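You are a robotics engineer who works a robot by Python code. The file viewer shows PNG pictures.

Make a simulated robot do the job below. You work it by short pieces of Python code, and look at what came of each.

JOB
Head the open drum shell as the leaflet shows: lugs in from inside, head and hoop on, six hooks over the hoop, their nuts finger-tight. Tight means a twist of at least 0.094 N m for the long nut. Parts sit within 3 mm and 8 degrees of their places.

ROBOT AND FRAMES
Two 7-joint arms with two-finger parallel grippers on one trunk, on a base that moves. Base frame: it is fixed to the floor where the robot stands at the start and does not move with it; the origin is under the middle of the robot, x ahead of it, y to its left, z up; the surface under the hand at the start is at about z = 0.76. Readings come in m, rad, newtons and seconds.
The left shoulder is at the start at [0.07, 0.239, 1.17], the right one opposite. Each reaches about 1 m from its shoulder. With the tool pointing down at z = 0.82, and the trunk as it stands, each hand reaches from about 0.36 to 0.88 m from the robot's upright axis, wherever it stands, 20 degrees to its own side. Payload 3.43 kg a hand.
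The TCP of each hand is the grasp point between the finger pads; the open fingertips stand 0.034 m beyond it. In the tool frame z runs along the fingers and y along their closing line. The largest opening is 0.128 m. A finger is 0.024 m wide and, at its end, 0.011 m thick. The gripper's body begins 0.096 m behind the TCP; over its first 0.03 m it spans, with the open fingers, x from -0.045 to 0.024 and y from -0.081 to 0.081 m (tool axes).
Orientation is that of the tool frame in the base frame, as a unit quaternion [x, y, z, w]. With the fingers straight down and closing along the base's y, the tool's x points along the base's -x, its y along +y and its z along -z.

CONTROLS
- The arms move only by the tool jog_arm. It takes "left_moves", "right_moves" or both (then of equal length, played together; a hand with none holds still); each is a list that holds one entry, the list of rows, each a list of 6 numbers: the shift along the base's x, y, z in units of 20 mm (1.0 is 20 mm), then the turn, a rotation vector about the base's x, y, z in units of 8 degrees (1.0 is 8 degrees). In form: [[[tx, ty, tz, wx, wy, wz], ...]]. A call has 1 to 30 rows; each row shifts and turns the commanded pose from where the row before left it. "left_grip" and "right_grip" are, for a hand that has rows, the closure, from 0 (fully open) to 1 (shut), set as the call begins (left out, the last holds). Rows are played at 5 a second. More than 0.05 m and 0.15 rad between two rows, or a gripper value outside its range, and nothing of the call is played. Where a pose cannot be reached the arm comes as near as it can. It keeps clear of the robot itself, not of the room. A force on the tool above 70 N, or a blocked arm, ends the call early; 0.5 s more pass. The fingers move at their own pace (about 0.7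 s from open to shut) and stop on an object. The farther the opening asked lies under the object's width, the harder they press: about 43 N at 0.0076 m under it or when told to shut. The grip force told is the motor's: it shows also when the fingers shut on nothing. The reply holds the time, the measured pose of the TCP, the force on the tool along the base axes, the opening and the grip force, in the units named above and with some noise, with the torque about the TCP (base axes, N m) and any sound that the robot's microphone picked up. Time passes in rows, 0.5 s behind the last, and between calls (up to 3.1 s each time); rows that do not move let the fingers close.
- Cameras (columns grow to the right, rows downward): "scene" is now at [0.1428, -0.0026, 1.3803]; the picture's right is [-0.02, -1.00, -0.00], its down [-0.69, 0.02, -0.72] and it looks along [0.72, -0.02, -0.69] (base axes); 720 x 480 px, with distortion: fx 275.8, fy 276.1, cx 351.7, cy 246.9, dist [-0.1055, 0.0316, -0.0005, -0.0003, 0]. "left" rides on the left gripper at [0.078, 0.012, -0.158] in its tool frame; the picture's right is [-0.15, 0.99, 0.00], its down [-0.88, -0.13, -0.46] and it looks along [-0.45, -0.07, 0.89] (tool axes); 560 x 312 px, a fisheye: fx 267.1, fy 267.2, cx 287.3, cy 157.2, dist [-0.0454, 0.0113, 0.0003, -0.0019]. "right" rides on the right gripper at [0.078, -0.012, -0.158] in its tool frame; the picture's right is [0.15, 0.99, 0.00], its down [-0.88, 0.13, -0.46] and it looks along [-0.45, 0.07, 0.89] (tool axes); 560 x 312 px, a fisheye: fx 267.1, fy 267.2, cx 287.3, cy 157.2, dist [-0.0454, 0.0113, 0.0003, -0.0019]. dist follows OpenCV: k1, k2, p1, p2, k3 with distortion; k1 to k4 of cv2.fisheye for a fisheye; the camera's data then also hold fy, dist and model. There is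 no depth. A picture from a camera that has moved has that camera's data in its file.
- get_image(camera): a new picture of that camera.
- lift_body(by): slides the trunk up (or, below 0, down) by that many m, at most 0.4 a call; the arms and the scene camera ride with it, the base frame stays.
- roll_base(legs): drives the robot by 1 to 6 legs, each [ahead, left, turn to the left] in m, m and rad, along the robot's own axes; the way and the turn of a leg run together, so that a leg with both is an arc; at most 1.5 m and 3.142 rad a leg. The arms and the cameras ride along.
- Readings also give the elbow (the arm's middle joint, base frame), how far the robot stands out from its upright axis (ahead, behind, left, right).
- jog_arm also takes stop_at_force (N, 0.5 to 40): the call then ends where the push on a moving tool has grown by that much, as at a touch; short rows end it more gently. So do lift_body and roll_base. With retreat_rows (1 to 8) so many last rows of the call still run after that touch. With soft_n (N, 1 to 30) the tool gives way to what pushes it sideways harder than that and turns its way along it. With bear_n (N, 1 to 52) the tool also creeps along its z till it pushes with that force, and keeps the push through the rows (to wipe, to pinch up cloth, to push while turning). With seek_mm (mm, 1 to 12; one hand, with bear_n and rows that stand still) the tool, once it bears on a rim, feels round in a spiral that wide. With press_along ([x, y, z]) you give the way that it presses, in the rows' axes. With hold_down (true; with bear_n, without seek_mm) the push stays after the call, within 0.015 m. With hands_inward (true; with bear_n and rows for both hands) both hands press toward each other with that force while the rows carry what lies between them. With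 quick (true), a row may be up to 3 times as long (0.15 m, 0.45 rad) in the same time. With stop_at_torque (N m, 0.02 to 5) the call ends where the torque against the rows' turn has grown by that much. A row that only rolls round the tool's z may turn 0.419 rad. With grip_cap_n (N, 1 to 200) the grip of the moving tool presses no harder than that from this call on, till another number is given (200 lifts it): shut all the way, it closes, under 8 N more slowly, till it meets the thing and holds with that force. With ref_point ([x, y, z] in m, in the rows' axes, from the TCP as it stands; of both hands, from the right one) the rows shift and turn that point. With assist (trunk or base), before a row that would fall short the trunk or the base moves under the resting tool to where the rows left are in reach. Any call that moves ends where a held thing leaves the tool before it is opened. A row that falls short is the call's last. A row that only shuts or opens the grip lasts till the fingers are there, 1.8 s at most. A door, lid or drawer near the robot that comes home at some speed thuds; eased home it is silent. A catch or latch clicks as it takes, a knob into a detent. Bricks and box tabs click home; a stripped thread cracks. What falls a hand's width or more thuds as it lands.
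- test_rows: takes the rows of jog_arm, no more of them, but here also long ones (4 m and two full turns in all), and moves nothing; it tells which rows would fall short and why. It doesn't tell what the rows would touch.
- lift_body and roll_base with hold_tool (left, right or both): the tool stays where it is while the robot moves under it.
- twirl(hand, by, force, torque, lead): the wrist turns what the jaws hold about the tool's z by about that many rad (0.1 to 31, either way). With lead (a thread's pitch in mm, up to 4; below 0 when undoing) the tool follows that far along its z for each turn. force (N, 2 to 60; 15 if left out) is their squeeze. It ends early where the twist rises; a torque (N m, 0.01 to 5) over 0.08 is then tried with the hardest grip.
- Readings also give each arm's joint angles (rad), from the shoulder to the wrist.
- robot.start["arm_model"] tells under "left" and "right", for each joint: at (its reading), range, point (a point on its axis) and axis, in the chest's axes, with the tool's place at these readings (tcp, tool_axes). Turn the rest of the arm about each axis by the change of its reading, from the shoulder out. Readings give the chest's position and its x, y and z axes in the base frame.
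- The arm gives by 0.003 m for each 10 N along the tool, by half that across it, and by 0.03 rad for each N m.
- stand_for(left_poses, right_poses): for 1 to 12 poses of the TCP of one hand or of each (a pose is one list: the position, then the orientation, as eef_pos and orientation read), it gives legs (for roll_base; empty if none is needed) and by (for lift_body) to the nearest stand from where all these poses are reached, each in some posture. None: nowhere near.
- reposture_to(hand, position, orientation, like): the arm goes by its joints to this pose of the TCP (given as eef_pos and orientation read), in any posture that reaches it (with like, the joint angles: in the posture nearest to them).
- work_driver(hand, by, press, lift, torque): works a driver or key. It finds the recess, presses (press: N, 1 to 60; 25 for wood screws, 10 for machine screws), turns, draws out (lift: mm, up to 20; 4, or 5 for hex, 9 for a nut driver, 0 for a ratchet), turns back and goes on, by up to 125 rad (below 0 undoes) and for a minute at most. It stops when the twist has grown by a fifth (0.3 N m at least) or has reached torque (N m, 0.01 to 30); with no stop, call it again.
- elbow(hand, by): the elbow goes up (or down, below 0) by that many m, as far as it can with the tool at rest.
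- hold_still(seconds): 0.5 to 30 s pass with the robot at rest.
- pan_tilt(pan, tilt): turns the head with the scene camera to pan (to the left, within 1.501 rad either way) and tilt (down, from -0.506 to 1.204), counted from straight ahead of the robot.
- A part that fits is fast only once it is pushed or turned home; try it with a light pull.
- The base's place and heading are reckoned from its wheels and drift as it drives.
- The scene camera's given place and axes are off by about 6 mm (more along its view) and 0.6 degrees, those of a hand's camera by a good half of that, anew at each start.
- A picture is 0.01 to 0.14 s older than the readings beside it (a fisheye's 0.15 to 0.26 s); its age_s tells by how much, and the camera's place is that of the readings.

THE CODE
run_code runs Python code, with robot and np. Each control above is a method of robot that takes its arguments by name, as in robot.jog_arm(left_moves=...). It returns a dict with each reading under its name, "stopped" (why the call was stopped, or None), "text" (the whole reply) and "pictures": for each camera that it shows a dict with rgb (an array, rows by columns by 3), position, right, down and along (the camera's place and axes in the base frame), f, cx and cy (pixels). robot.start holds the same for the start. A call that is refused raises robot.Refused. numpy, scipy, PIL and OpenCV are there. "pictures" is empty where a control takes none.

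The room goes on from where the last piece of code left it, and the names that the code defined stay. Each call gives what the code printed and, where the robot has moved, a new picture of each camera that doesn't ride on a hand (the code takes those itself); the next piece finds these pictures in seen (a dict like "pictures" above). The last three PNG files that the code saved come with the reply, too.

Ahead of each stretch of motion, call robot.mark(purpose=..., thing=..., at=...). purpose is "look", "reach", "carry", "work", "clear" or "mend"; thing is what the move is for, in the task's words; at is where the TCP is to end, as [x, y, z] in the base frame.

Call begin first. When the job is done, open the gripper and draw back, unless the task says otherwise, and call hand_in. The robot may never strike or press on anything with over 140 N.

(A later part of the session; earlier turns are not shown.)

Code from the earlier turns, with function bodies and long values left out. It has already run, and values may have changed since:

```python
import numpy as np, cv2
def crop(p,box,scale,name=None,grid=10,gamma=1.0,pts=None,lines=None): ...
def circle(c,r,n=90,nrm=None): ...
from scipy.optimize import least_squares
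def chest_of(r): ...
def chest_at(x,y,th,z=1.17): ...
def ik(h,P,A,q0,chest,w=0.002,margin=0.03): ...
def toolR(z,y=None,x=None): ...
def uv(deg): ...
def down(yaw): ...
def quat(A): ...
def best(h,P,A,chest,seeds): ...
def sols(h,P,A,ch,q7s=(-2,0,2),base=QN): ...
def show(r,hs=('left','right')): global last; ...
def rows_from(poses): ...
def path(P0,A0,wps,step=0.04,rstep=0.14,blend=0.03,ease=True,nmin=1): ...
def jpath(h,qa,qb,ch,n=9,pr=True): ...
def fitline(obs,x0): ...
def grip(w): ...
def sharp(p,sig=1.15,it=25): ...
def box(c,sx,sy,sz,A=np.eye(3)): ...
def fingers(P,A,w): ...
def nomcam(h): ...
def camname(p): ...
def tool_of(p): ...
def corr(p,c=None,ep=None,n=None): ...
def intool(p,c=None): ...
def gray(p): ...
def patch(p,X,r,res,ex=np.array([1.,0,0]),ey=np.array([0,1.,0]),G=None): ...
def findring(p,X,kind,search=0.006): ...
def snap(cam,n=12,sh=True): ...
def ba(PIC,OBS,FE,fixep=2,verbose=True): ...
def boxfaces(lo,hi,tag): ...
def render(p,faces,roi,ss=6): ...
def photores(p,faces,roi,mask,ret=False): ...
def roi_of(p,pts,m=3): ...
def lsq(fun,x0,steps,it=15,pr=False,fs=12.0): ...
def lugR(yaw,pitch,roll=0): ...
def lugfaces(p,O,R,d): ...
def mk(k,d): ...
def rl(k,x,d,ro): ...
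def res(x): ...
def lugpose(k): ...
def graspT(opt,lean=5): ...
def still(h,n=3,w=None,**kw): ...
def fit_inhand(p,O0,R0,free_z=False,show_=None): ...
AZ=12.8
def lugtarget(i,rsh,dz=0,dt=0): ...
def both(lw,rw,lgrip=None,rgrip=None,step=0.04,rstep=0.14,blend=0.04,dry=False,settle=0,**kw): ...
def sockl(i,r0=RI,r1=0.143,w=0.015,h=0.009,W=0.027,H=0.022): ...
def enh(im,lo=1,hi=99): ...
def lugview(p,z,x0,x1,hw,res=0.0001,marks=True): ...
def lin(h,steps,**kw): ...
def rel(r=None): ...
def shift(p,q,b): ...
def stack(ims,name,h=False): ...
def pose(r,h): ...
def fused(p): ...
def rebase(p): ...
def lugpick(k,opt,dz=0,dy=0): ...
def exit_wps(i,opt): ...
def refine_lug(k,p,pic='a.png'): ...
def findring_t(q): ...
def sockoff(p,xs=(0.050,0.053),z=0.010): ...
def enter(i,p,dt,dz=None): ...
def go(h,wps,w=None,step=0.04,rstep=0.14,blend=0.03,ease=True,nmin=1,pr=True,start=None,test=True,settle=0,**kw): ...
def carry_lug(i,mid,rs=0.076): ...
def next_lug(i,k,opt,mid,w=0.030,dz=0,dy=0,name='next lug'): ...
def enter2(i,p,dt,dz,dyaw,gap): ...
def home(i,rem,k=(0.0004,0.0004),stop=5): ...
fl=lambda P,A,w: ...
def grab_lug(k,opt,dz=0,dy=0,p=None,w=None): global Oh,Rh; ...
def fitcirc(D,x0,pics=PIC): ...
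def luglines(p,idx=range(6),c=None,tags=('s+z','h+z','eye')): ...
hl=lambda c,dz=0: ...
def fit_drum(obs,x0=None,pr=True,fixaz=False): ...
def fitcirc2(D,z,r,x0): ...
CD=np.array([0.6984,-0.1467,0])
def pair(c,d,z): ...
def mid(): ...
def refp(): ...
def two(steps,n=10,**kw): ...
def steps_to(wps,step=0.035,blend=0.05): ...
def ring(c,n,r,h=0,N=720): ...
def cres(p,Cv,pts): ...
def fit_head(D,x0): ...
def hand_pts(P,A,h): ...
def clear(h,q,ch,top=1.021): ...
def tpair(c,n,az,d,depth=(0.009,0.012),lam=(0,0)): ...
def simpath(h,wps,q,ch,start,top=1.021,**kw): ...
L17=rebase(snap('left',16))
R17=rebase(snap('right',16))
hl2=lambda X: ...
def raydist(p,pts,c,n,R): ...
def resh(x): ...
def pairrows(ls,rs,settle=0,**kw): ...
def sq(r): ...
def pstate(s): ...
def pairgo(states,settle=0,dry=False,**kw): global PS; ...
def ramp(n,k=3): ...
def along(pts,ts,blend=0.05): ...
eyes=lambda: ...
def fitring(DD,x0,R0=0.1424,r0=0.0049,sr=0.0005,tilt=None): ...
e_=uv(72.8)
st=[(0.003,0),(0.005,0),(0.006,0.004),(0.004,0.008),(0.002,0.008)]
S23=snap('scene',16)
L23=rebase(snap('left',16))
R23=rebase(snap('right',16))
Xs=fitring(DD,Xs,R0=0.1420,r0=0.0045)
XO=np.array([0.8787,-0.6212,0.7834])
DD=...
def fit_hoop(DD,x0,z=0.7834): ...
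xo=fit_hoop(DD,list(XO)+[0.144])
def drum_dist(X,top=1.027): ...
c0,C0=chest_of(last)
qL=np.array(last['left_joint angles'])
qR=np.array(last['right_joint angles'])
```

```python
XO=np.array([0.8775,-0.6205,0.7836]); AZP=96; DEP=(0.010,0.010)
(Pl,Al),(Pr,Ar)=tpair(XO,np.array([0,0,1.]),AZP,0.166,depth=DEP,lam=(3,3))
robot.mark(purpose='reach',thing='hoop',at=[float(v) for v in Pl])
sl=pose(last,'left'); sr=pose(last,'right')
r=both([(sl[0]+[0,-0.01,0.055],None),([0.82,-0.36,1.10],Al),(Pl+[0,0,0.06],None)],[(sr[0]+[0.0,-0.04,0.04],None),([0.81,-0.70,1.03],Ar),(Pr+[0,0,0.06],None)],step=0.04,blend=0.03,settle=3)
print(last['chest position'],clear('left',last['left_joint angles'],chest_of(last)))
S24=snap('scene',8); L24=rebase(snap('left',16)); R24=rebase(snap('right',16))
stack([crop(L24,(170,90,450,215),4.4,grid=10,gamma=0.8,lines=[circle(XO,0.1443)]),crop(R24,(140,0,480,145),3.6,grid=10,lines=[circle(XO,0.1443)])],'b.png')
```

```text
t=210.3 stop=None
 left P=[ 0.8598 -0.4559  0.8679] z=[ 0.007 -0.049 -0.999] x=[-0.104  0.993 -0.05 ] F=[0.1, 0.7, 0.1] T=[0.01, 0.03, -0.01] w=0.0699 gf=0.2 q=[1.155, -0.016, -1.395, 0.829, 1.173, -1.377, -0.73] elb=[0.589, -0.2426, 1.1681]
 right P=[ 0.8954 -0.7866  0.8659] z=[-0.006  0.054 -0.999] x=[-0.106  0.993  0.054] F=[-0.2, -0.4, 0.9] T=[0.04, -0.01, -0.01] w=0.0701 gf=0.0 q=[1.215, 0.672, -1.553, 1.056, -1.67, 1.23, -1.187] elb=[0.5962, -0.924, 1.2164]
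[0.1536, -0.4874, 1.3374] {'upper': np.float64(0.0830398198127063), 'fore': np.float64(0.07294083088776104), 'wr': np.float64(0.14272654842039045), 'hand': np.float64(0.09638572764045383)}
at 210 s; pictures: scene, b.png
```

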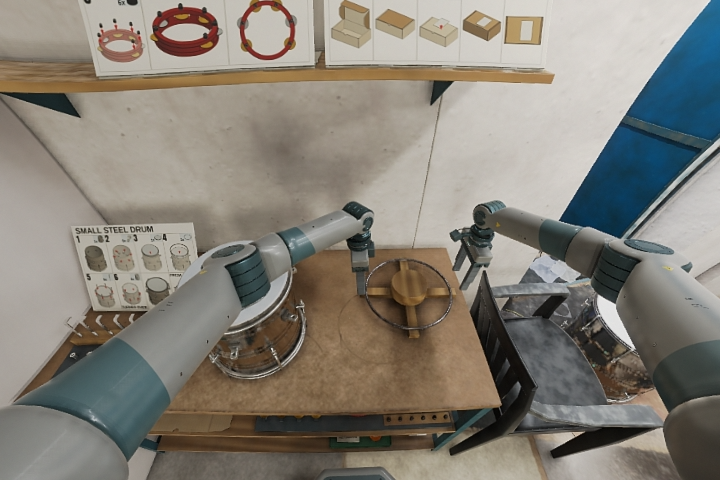

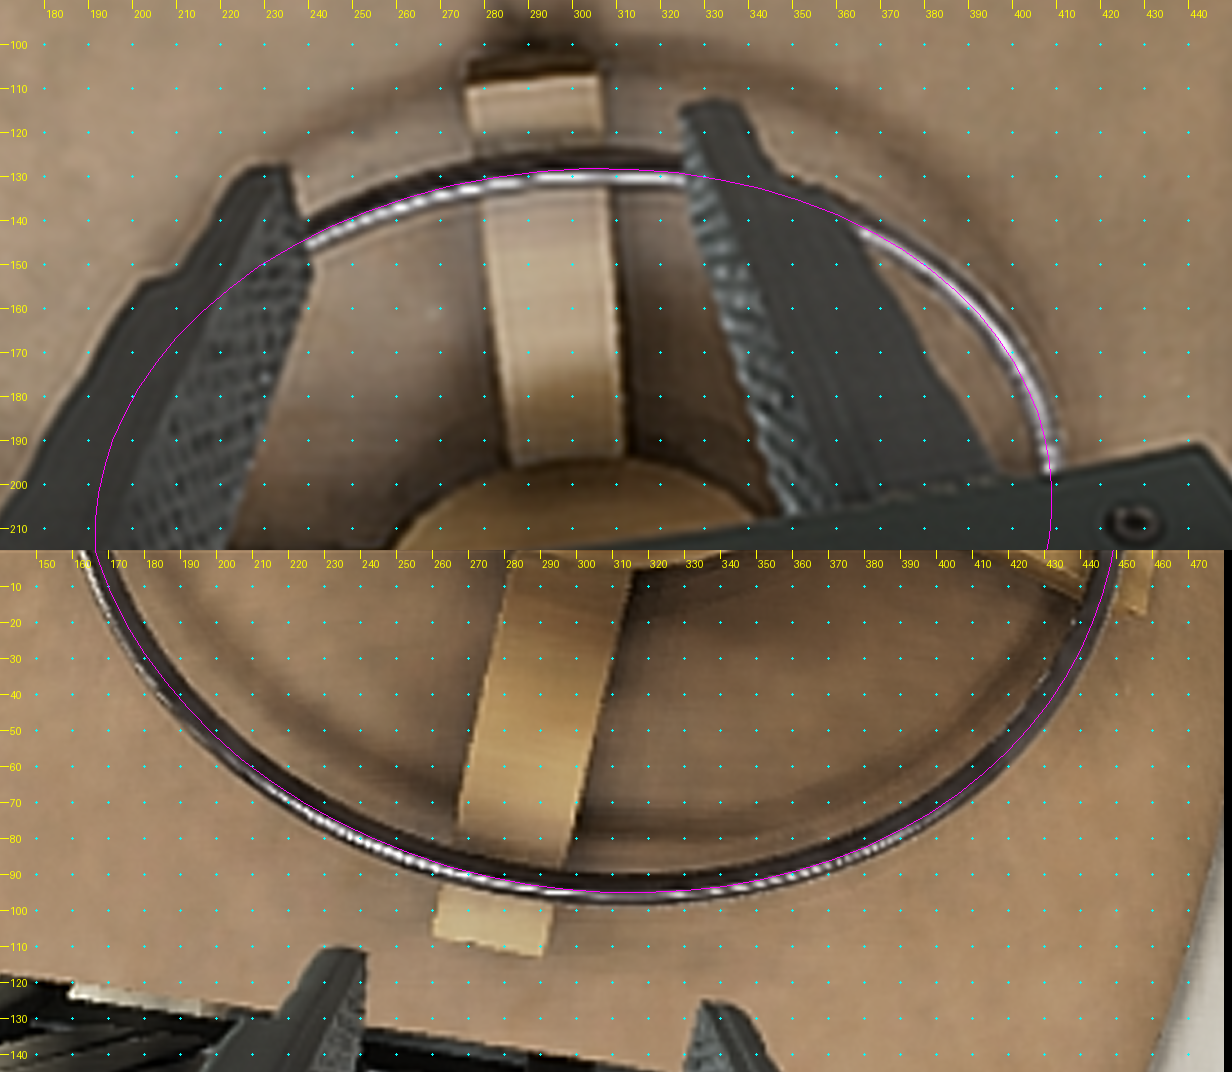

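```python
PS=np.r_[XO+[0,0,0.06],0,0,AZP,0.166,3,3]; b0=PS.copy(); sts=[]
for t in ramp(10):
    s=b0.copy(); s[2]-=0.06*t; s[6]=0.166-0.004*t; sts.append(s)
for d in (0.160,0.158,0.156,0.154,0.152,0.150,0.148,0.146,0.1445):
    s=sts[9].copy(); s[6]=d; sts.append(s)
r=pairgo(sts,settle=3)
L25=rebase(snap('left',12)); R25=rebase(snap('right',12))
stack([crop(L25,(170,80,440,230),4,grid=0,gamma=0.8),crop(R25,(170,40,440,190),4,grid=0)],'b.png')
```

```text
t=214.9 stop=None
 left P=[ 0.8629 -0.4646  0.8066] z=[-0.002 -0.026 -1.   ] x=[-0.099  0.995 -0.025] F=[-6.5, 21.9, 6.5] T=[0.42, 0.19, -0.45] w=0.0699 gf=0.6 q=[1.103, -0.176, -1.388, 0.475, 1.143, -1.264, -0.908] elb=[0.5757, -0.3048, 1.1555]
 right P=[ 0.8937 -0.7781  0.8086] z=[ 0.     0.024 -1.   ] x=[-0.107  0.994  0.024] F=[2.1, -21.1, -0.2] T=[-0.46, -0.12, 0.23] w=0.0701 gf=0.2 q=[1.141, 0.592, -1.567, 0.934, -1.702, 1.157, -1.215] elb=[0.6014, -0.8954, 1.1816]
mid [ 0.8783 -0.6213  0.8076] half 0.1575 squeeze L 22.4 R 21.2 sum [-4.4  0.8  6.3] {'left_mean force': [-5.3, 21.68, 5.95], 'right_mean force': [3.3, -20.64, 0.13]}
at 215 s; pictures: scene, b.png
```

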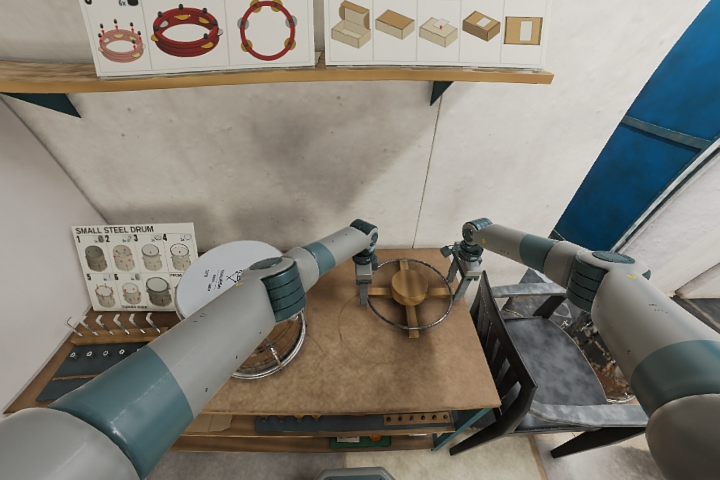

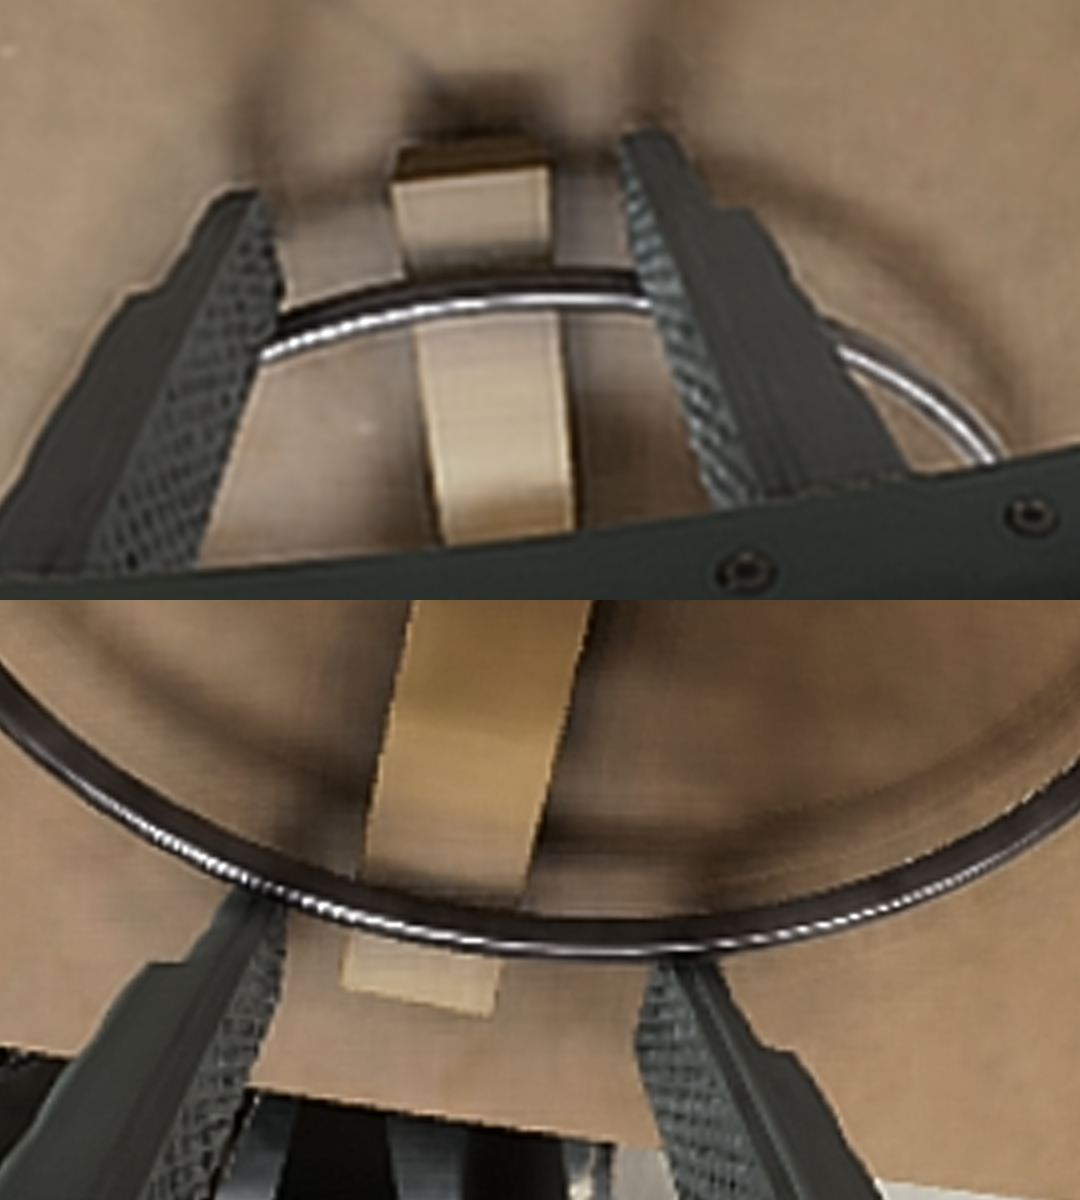

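```python
robot.mark(purpose='carry',thing='hoop',at=[float(CD[0]+0.02),float(CD[1]+0.155),1.045])
b0=PS.copy(); sts=[]
for t in ramp(15):
    s=b0.copy(); s[2]+=0.11*t; s[0]-=0.025*t*t; s[1]+=0.03*t*t; sts.append(s)
r=pairgo(sts,settle=2)
L26=rebase(snap('left',8)); R26=rebase(snap('right',8))
stack([crop(L26,(170,80,440,230),4,grid=0,gamma=0.8),crop(R26,(170,40,440,190),4,grid=0)],'b.png')
```

```text
t=218.4 stop=None
 left P=[ 0.8377 -0.4339  0.9145] z=[ 0.004 -0.02  -1.   ] x=[-0.102  0.995 -0.02 ] F=[-3.3, 23.1, -2.0] T=[0.56, 0.02, -0.37] w=0.0699 gf=1.1 q=[1.194, 0.098, -1.389, 1.091, 1.18, -1.496, -0.602] elb=[0.5893, -0.1906, 1.1828]
 right P=[ 0.8694 -0.7472  0.9177] z=[-0.001  0.023 -1.   ] x=[-0.11   0.994  0.023] F=[3.1, -23.3, -1.9] T=[-0.58, -0.01, 0.33] w=0.0702 gf=0.8 q=[1.281, 0.714, -1.562, 1.306, -1.723, 1.323, -0.976] elb=[0.5957, -0.9388, 1.2402]
mid [ 0.8535 -0.5906  0.9161] half 0.1575 squeeze L 23.3 R 23.5 sum [-0.2 -0.2 -3.9] {'left_mean force': [-2.38, 24.13, -1.94], 'right_mean force': [2.53, -23.2, -2.14]}
at 218 s; pictures: scene, b.png
```

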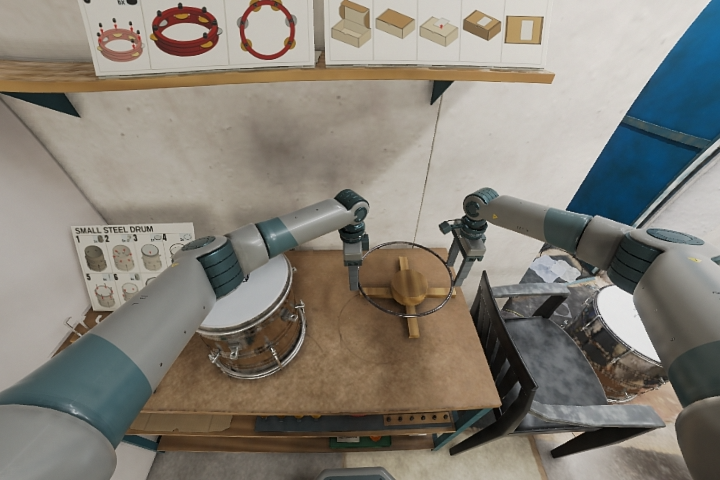

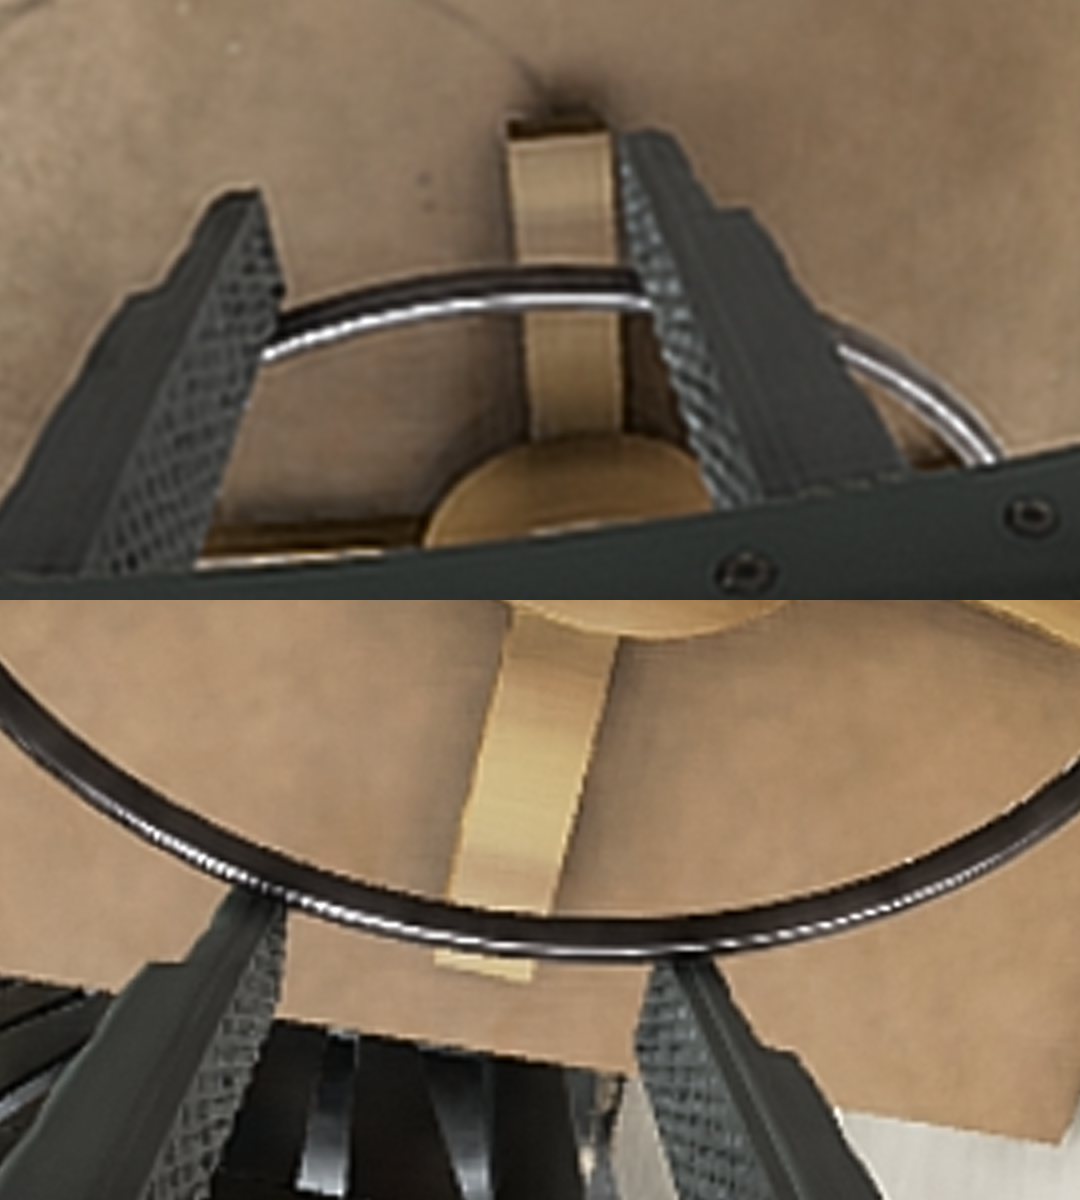

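```python
b0=PS.copy(); WP=[b0[:3],[0.815,-0.51,1.062],[0.6975,-0.147,1.062]]
ts=np.r_[0.5*ramp(26),0.5+0.5*ramp(26)]; Cc,Ln=along(WP,ts); print(Ln)
STS=[]
for t,c_ in zip(ts,Cc):
    s=b0.copy(); s[:3]=c_; STS.append(s)
r=pairgo(STS[:26])
sqz=np.array(r['left_ft_force'])@uv(96); Tl=np.hypot(*r['left_ft_torque'][:2])/sqz; Tr=np.hypot(*r['right_ft_torque'][:2])/sqz; print(sqz,Tl,Tr)
if r['stopped'] is None and 18<sqz<40 and Tl<0.028 and Tr<0.028:
    r=pairgo(STS[26:],settle=3)
S27=snap('scene',16); L27=rebase(snap('left',16)); R27=rebase(snap('right',16))
XO2=np.r_[mid()[:2],mid()[2]-0.024]
crop(S27,(155,220,305,365),7,'a.png',grid=10,lines=[circle(XO2,0.1443)])
stack([crop(L27,(170,70,450,215),4.4,grid=10,gamma=0.8),crop(R27,(120,0,500,145),3.2,grid=10)],'b.png')
```

```text
0.5613451599910563
t=224.0 stop=None
 left P=[ 0.768  -0.2568  1.085 ] z=[ 0.004 -0.02  -1.   ] x=[-0.107  0.994 -0.02 ] F=[-2.8, 29.8, -2.9] T=[0.69, 0.01, -0.22] w=0.0699 gf=1.3 q=[1.34, 0.56, -1.253, 1.662, 1.393, -1.758, -0.513] elb=[0.5418, -0.0003, 1.2602]
 right P=[ 0.8027 -0.5694  1.0853] z=[-0.005  0.015 -1.   ] x=[-0.116  0.993  0.016] F=[1.9, -29.9, -2.2] T=[-0.73, -0.04, 0.63] w=0.0696 gf=1.5 q=[1.513, 0.548, -1.515, 1.639, -1.613, 1.585, -0.499] elb=[0.6389, -0.8681, 1.3161]
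mid [ 0.7854 -0.4131  1.0851] half 0.1573 squeeze L 29.9 R 29.9 sum [-0.9 -0.1 -5.1] {}
29.929432179123975 0.023056650585064422 0.024427295001183295
t=229.9 stop=None
 left P=[0.6788 0.0103 1.0847] z=[ 0.005 -0.021 -1.   ] x=[-0.113  0.993 -0.021] F=[-1.3, 29.9, -2.1] T=[0.66, -0.04, -0.03] w=0.0699 gf=0.9 q=[1.267, 1.112, -1.18, 1.761, 1.471, -1.691, -0.941] elb=[0.3676, 0.1505, 1.2784]
 right P=[ 0.7155 -0.3015  1.0849] z=[-0.007  0.014 -1.   ] x=[-0.124  0.992  0.014] F=[1.0, -30.5, -2.6] T=[-0.72, 0.0, 0.72] w=0.0706 gf=1.8 q=[1.524, 0.0, -1.536, 1.428, -1.621, 1.583, -0.169] elb=[0.6653, -0.6422, 1.313]
mid [ 0.6972 -0.1456  1.0848] half 0.1570 squeeze L 29.8 R 30.4 sum [-0.3 -0.6 -4.7] {'left_mean force': [-0.94, 29.58, -2.06], 'right_mean force': [1.12, -30.01, -2.48]}
at 230 s; pictures: scene, a.png, b.png
```

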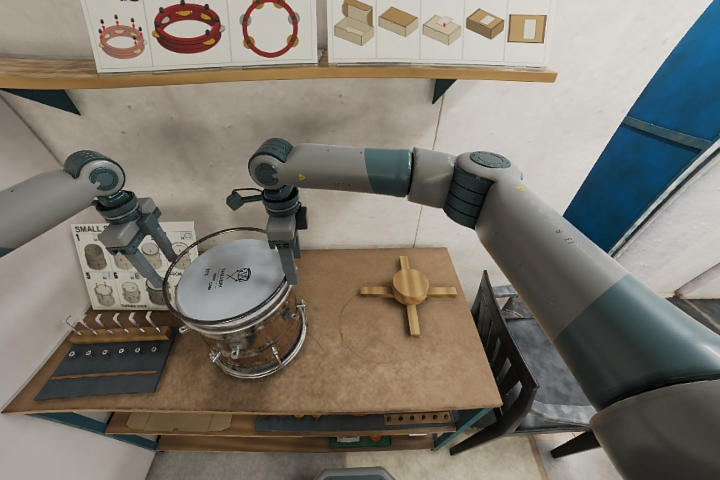

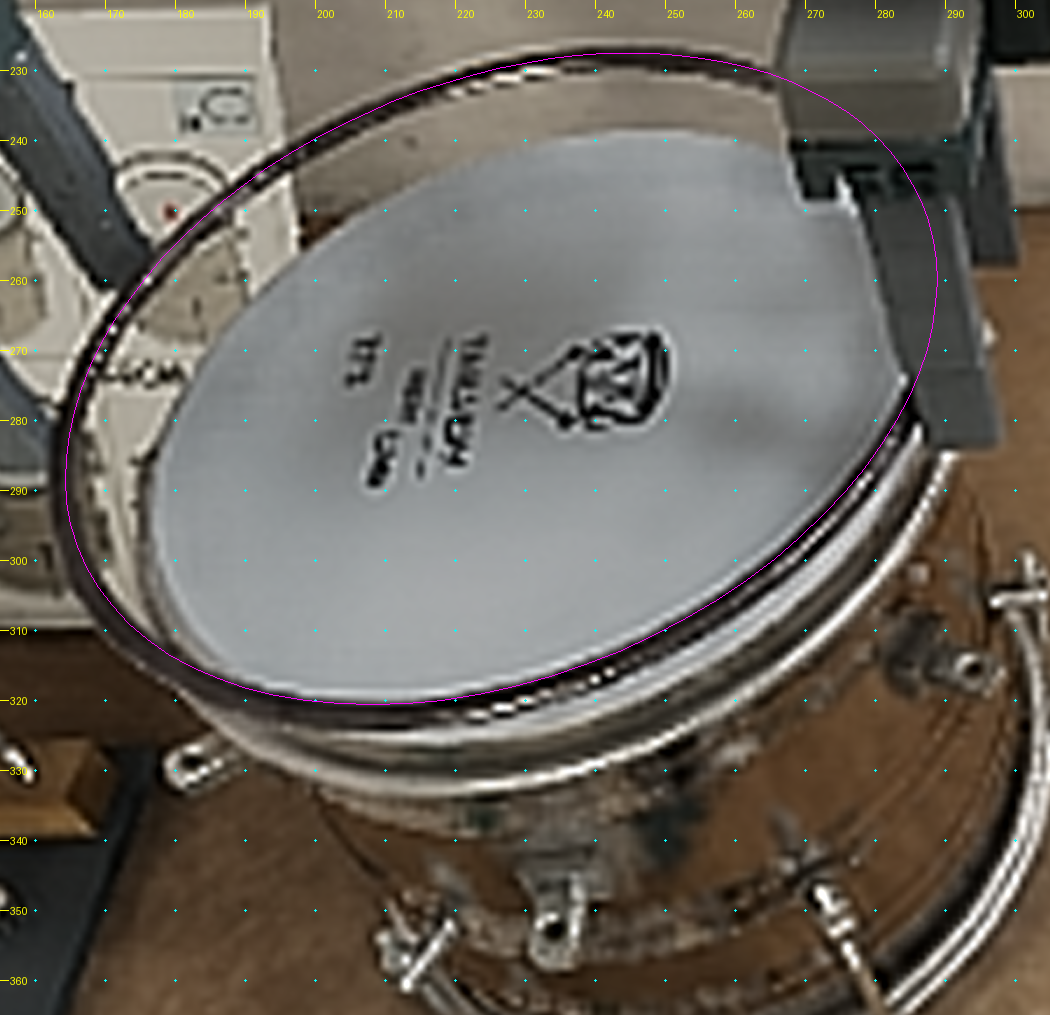

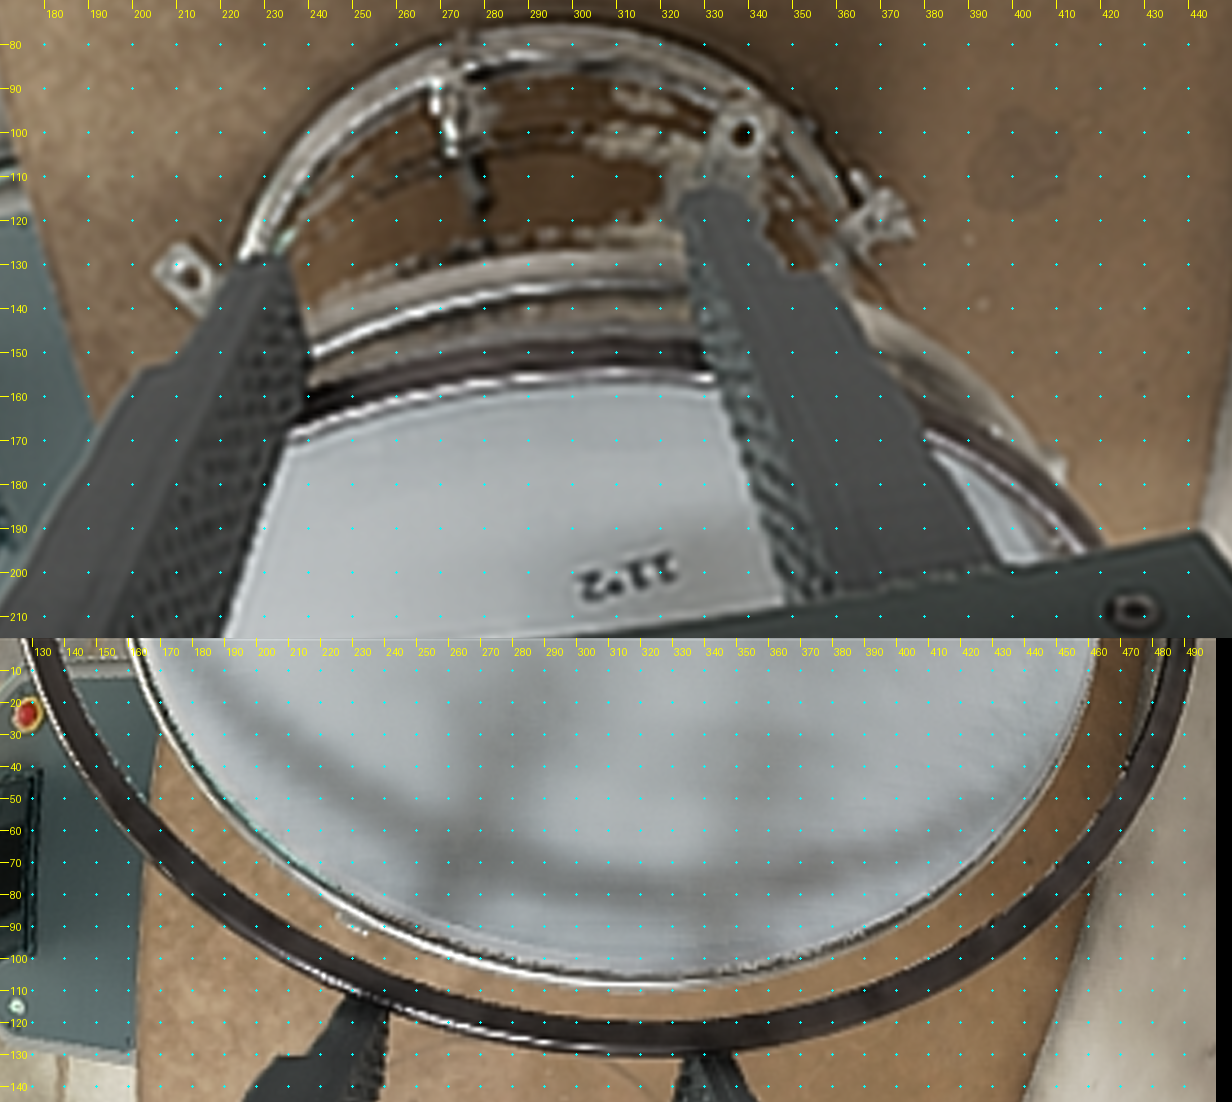

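```python
Dh=[(L27,1,[(242,141),(260,133),(280,128.3),(300,126.5),(324,127.5),(367,139.5),(390,157.5),(405,174)],1),
    (R27,1,[(158,2),(167,25),(181,46),(205,71),(240,93.5),(280,106.5),(318,110.3),(360,105),(400,89),(430,67),(450,41),(461,12)],1),
    (S27,1,[(175,296),(205,333),(220,334),(240,331),(260,321.5),(280,304),(290.5,287)],0.4)]
Do=[(L27,1,[(240,157.5),(260,152),(280,148.7),(300,147),(328,147),(381,162),(400,174),(420,194.5)],1),
    (L27,-1,[(236,171),(260,163),(280,159.5),(300,157.8),(332,158.5),(382,172),(400,185),(411,197)],1),
    (R27,1,[(126,2),(135,29),(150,55),(170,78),(200,100),(250,122.5),(280,128.7),(315,131),(370,126),(400,116.5),(432,99),(462,71),(482,40),(492.5,6)],1),
    (R27,-1,[(135,2),(145,27),(160,51),(180,73),(210,94),(250,112),(290,119),(320,120.3),(370,115),(400,105),(432,86),(458,60),(472,35),(480,6)],1),
    (S27,0,[(163.6,290),(170,310),(190,320.3),(210,322.4),(240,316.5),(265,302),(283,280),(175,260.5),(200,240.7),(230,229.5),(250,228.6)],0.5)]
xh=fitring(Dh,Xs,R0=0.1420,r0=0.0045,tilt=0.01)
xo=fitring(Do,np.r_[XO2,0,0],R0=0.1443,r0=0.0042,tilt=0.02)
for D1,D2 in zip(([Dh[0]],[Dh[1]],[Dh[2]]),(Do[:2],Do[2:4],Do[4:])):
    o=[]
    for D_,x in((D1,xh),(D2,xo)):
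        f_=lambda c:np.concatenate([(raydist(p,pts,[c[0],c[1],x[2]],[x[3],x[4],1],x[5])-s*x[6])*1000 for p,s,pts,w in D_])
        o.append(least_squares(f_,x[:2],x_scale=1e-3,diff_step=3e-4).x)
    print(D1[0][0]['cam'],o,o[1]-o[0])
```

```text
[ 0.6974 -0.1468  1.0119 -0.0183  0.0068  0.1416  0.0041] [-0.1  0.7  0.6  0.3  0.2  0.3 -2.1 -1.2 -0.1 -0.3 -0.9 -0.5  0.3  0.3  0.3 -0.1 -0.4  0.3  0.8  0.6 -0.6  0.1 -0.1  0.2 -0.3 -0.6 -0.1 -0.9 -0.8 -1.8  0.7]
[ 0.6938 -0.1473  1.0601 -0.011   0.008   0.1445  0.004 ] [ 0.7  0.3 -0.1 -0.1  0.6 -0.  -0.4 -0.1 -0.2 -0.1 -0.4 -0.4  0.   0.8 -0.1 -0.6 -1.8 -1.1 -0.3  0.3  0.2  0.5 -0.  -0.6  0.   0.2  0.2 -0.1  0.4  0.8 -0.5
 -0.4  0.2  0.9  1.   1.5  0.2 -0.2  0.3  0.5  0.3  0.1 -0.8 -2.   1.   1.8 -0.  -0.4 -0.1 -0.3 -1.2  1.3  0.2  0.2 -0.5  0.4 -0.3 -0.6  0.4]
left [array([ 0.6957, -0.1467]), array([ 0.6936, -0.1472])] [-0.002  -0.0006]
right [array([ 0.6979, -0.1467]), array([ 0.694 , -0.1474])] [-0.0039 -0.0007]
scene [array([ 0.6978, -0.1467]), array([ 0.6931, -0.1445])] [-0.0047  0.0021]
at 230 s; pictures: none, as the robot has not moved
```

```python
b0=PS.copy(); sts=[]
zs=np.r_[np.cumsum([0.002,0.004,0.005,0.005,0.005,0.004,0.003]+[0.002]*11)]
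for k,dz in enumerate(zs):
    s=b0.copy(); s[2]-=dz; u=min(1,(k+1)/4); s[0]+=0.0037*u; s[1]+=0.0003*u; sts.append(s)
r=pairgo(sts,stop_at_force=5)
S28=snap('scene',16); L28=rebase(snap('left',16)); R28=rebase(snap('right',16))
crop(S28,(160,230,305,365),7,'a.png',grid=10)
stack([crop(L28,(170,70,450,215),4.4,grid=10,gamma=0.8),crop(R28,(120,0,500,145),3.2,grid=10)],'b.png')
```

```text
t=232.9 stop=stopped in row 12 (right hand): the force on the tool changed by as much as was asked; the commanded pose now lies on the row's line, as far along as the tool got
 left P=[0.6833 0.0128 1.0506] z=[ 0.008 -0.015 -1.   ] x=[-0.113  0.993 -0.016] F=[-0.6, 1.6, -1.8] T=[0.06, -0.03, -0.09] w=0.0702 gf=0.0 q=[1.213, 1.1, -1.194, 1.738, 1.428, -1.637, -0.956] elb=[0.3655, 0.144, 1.2662]
 right P=[ 0.7202 -0.2995  1.0525] z=[-0.001  0.008 -1.   ] x=[-0.131  0.991  0.008] F=[0.7, -2.6, 0.9] T=[-0.02, 0.02, 0.05] w=0.0695 gf=0.1 q=[1.485, -0.009, -1.569, 1.401, -1.658, 1.548, -0.19] elb=[0.6609, -0.6399, 1.2969]
mid [ 0.7017 -0.1433  1.0515] half 0.1573 squeeze L 1.7 R 2.7 sum [ 0.1 -1.  -0.9] {'stopped in row 12 (right hand)': "the force on the tool changed by as much as was asked; the commanded pose now lies on the row's line, as far along as the tool got"}
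at 233 s; pictures: scene, a.png, b.png
```

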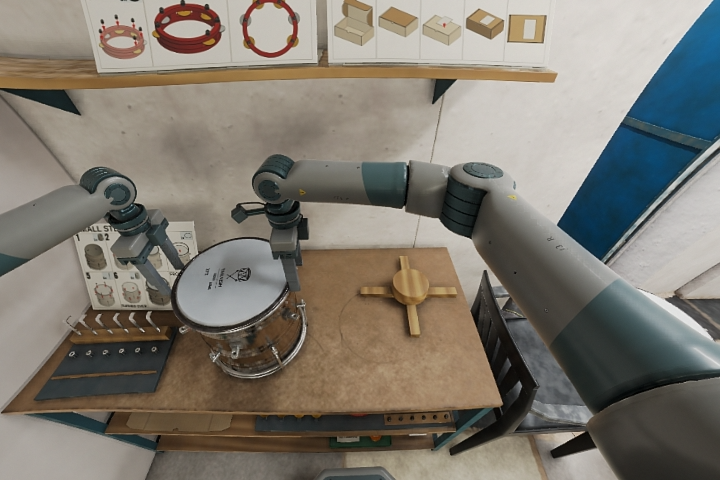

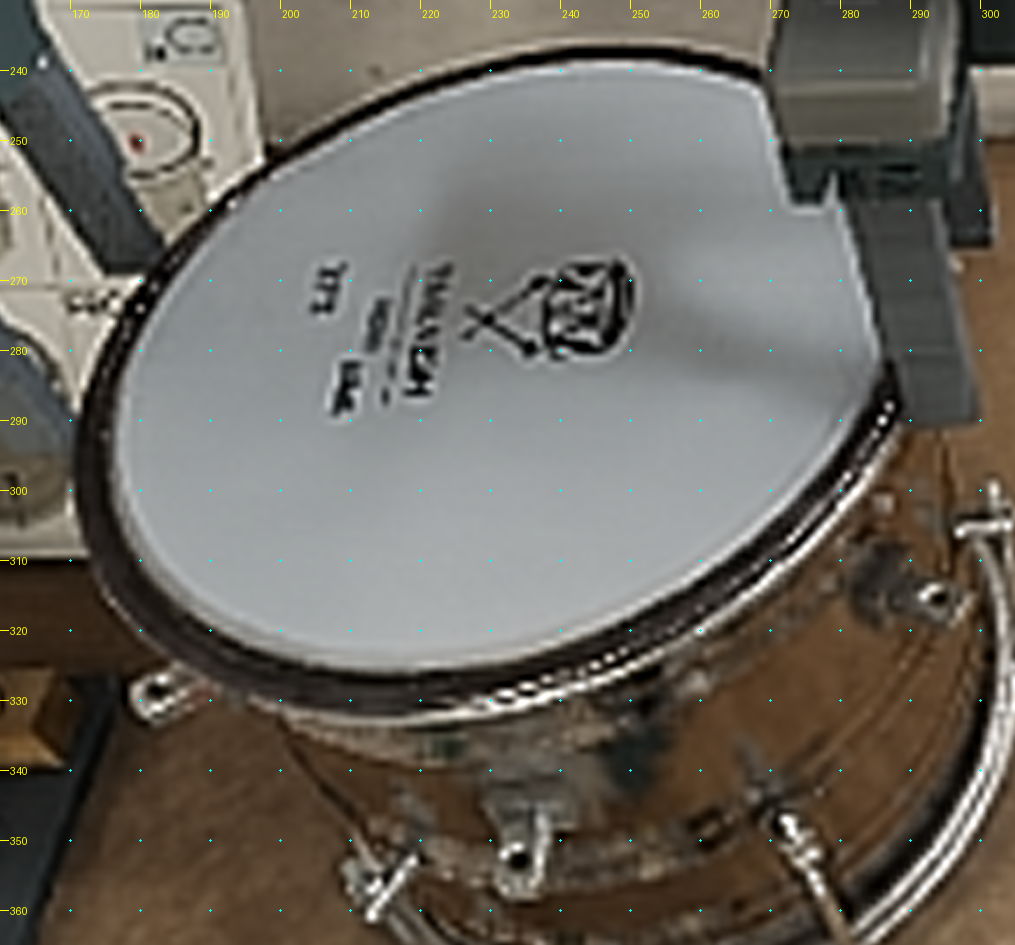

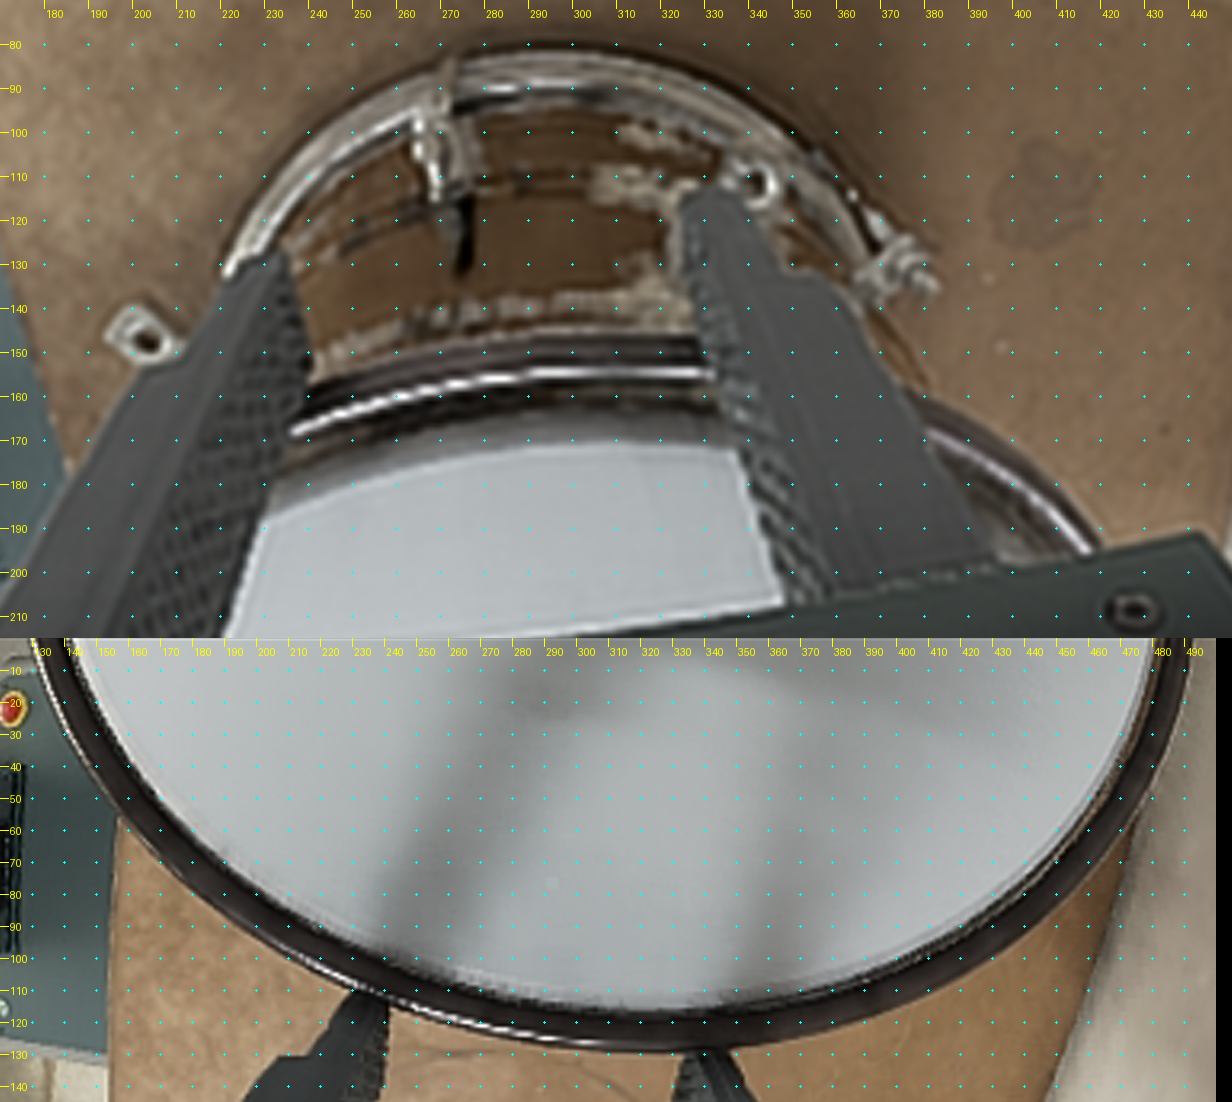

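```python
Do=[(L28,1,[(241,157),(260,151.3),(280,148),(300,146.3),(328,146.5),(381,161.5),(400,173),(420,193.5)],1),
    (R28,1,[(128,2),(137,29),(151,54),(171,77),(200,98.5),(250,121),(280,127),(315,129.5),(370,124.5),(400,115),(432,97.5),(462,70),(482,39),(492.5,5)],1),
    (S28,1,[(170.3,296),(175,315),(190,327.5),(205,331.5),(181,266),(200,250),(220,241),(246,236),(268,239.5)],0.5)]
xo=fitring(Do,np.r_[mid()[:2],1.027,0,0],R0=0.1445,r0=0.004,tilt=0.03)
fit_drum([(L28,2,(203.5,147.8),1),(L28,1,(342,111.5),1)],fixaz=True)
fit_drum([(S28,2,(182.4,328.9),1),(S28,3,(234.1,352.8),1),(S28,4,(293.9,315.4),1)],fixaz=True)
stack([crop(L28,(170,70,450,215),4.4,grid=10,gamma=0.8,lines=[circle(xh[:3],0.1416),circle(xh[:3]+[0,0,0.014],0.136)]),crop(R28,(120,0,500,145),3.2,grid=10,lines=[circle(xh[:3],0.1416),circle(xh[:3]+[0,0,0.014],0.136)])],'b.png')
```

```text
[ 0.6979 -0.1457  1.0243 -0.0094  0.0016  0.1449  0.0044] [ 0.2  0.2 -0.2 -0.2  0.4 -0.1 -0.   0.4 -1.4 -0.5  0.6  1.1  0.9  0.8 -0.  -0.7 -0.2 -0.1 -0.1 -0.1  0.5  0.9 -0.6  0.2  0.3 -0.1  1.2  0.4 -0.7 -0.9 -1.6
  0.8  0.8 -0.3  0.1]
[ 0.6987 -0.1471 12.8588] [ 1.  -0.8 -1.   0.5  0.2]
[ 0.6976 -0.1453 12.8905] [ 0.6 -0.3 -0.1 -0.1 -0.4  0.6  0.3]
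at 233 s; pictures: b.png
```

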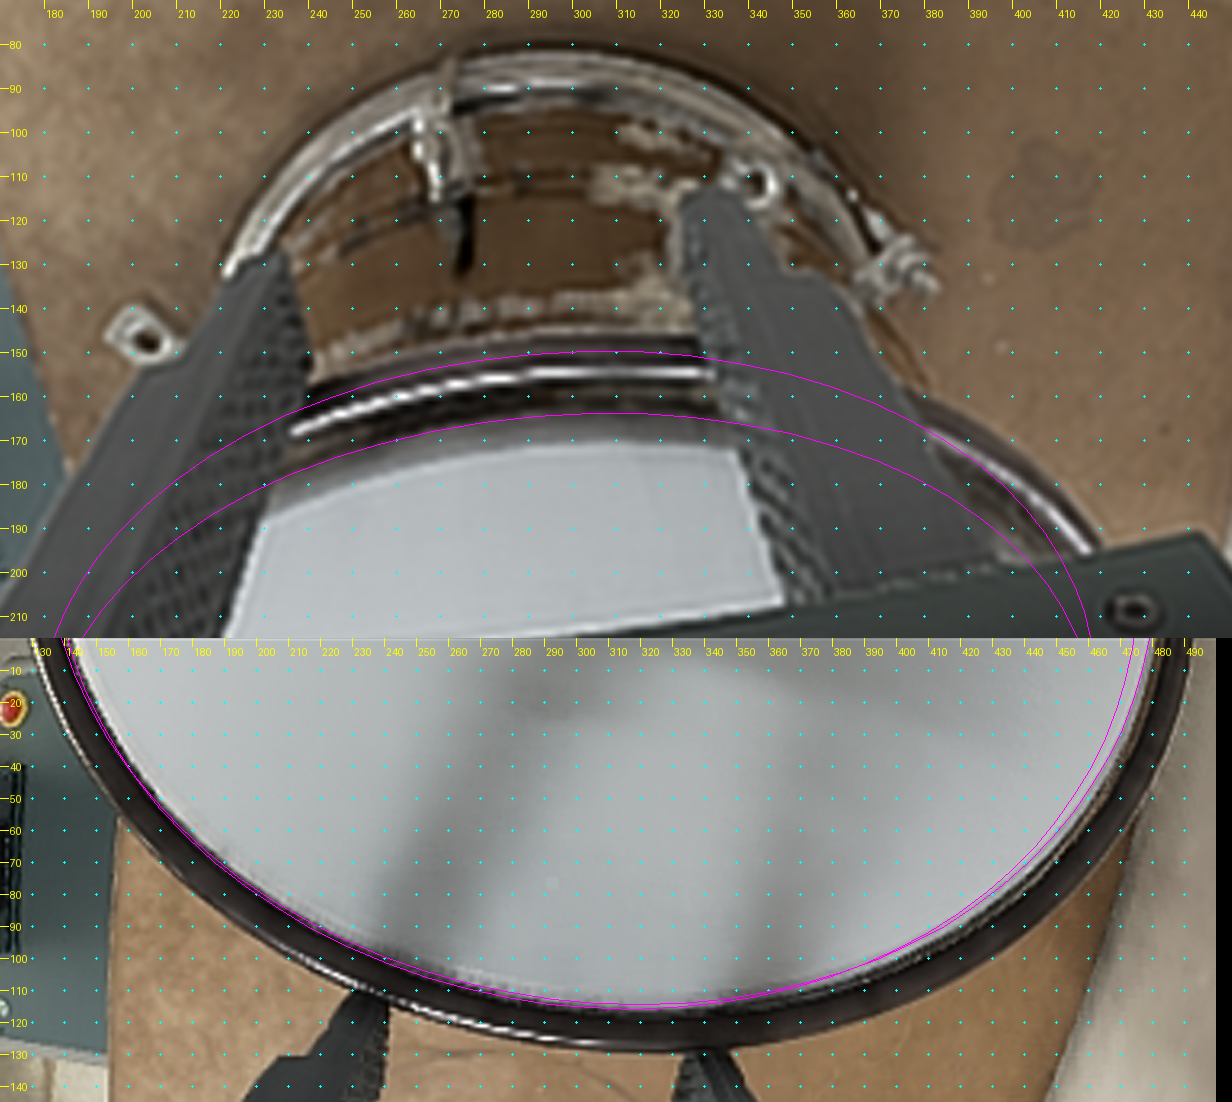

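```python
e_=uv(96)
r=pairrows([[0,-0.0007,-0.002],[0,-0.0005,-0.002]],[[0,-0.0007,-0.0015],[0,-0.0005,-0.0015]],settle=2)
robot.mark(purpose='clear',thing='hoop',at=[float(v) for v in pose(last,'left')[0]+0.02*e_+[0,0,0.02]])
st=[(0.002,0),(0.004,0),(0.006,0.003),(0.005,0.008),(0.003,0.009)]
r=pairrows([e_*a+[0,0,b] for a,b in st],[-e_*a+[0,0,b] for a,b in st],settle=2)
S29=snap('scene',16); L29=rebase(snap('left',16)); R29=rebase(snap('right',16))
crop(S29,(160,230,305,365),7,'a.png',grid=10)
stack([crop(L29,(170,70,450,215),4.4,grid=10,gamma=0.8),crop(R29,(120,0,500,145),3.2,grid=10)],'b.png')
```

```text
t=234.7 stop=None
 left P=[0.6823 0.011  1.0474] z=[ 0.004 -0.02  -1.   ] x=[-0.113  0.993 -0.02 ] F=[-0.7, 2.4, 0.8] T=[0.04, 0.04, -0.08] w=0.0696 gf=0.4 q=[1.208, 1.096, -1.194, 1.738, 1.428, -1.632, -0.951] elb=[0.3694, 0.1447, 1.2621]
 right P=[ 0.7186 -0.3037  1.0471] z=[-0.004  0.017 -1.   ] x=[-0.126  0.992  0.017] F=[1.0, 0.5, 0.1] T=[0.02, -0.01, -0.01] w=0.0695 gf=0.1 q=[1.478, 0.003, -1.571, 1.414, -1.662, 1.538, -0.185] elb=[0.6608, -0.644, 1.2937]
mid [ 0.7004 -0.1463  1.0472] half 0.1584 squeeze L 2.5 R -0.4 sum [0.3 2.9 0.9] {'left_mean force': [-0.37, 1.41, 0.93], 'right_mean force': [0.09, -0.35, 0.15]}
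t=236.1 stop=None
 left P=[0.6819 0.0295 1.0673] z=[ 0.005 -0.021 -1.   ] x=[-0.116  0.993 -0.021] F=[0.3, -0.1, -0.7] T=[-0.03, 0.02, 0.0] w=0.0698 gf=0.1 q=[1.23, 1.119, -1.175, 1.71, 1.45, -1.66, -1.0] elb=[0.3565, 0.1479, 1.2735]
 right P=[ 0.7213 -0.3227  1.0697] z=[-0.001  0.017 -1.   ] x=[-0.126  0.992  0.017] F=[0.3, -0.8, -0.1] T=[0.01, -0.03, -0.01] w=0.0695 gf=0.1 q=[1.506, 0.051, -1.552, 1.47, -1.637, 1.56, -0.178] elb=[0.6691, -0.6634, 1.3043]
mid [ 0.7016 -0.1466  1.0685] half 0.1772 squeeze L -0.1 R 0.8 sum [ 0.6 -0.9 -0.8] {'left_mean force': [0.22, -0.07, 0.24], 'right_mean force': [-0.11, -0.41, 0.15]}
at 236 s; pictures: scene, a.png, b.png
```

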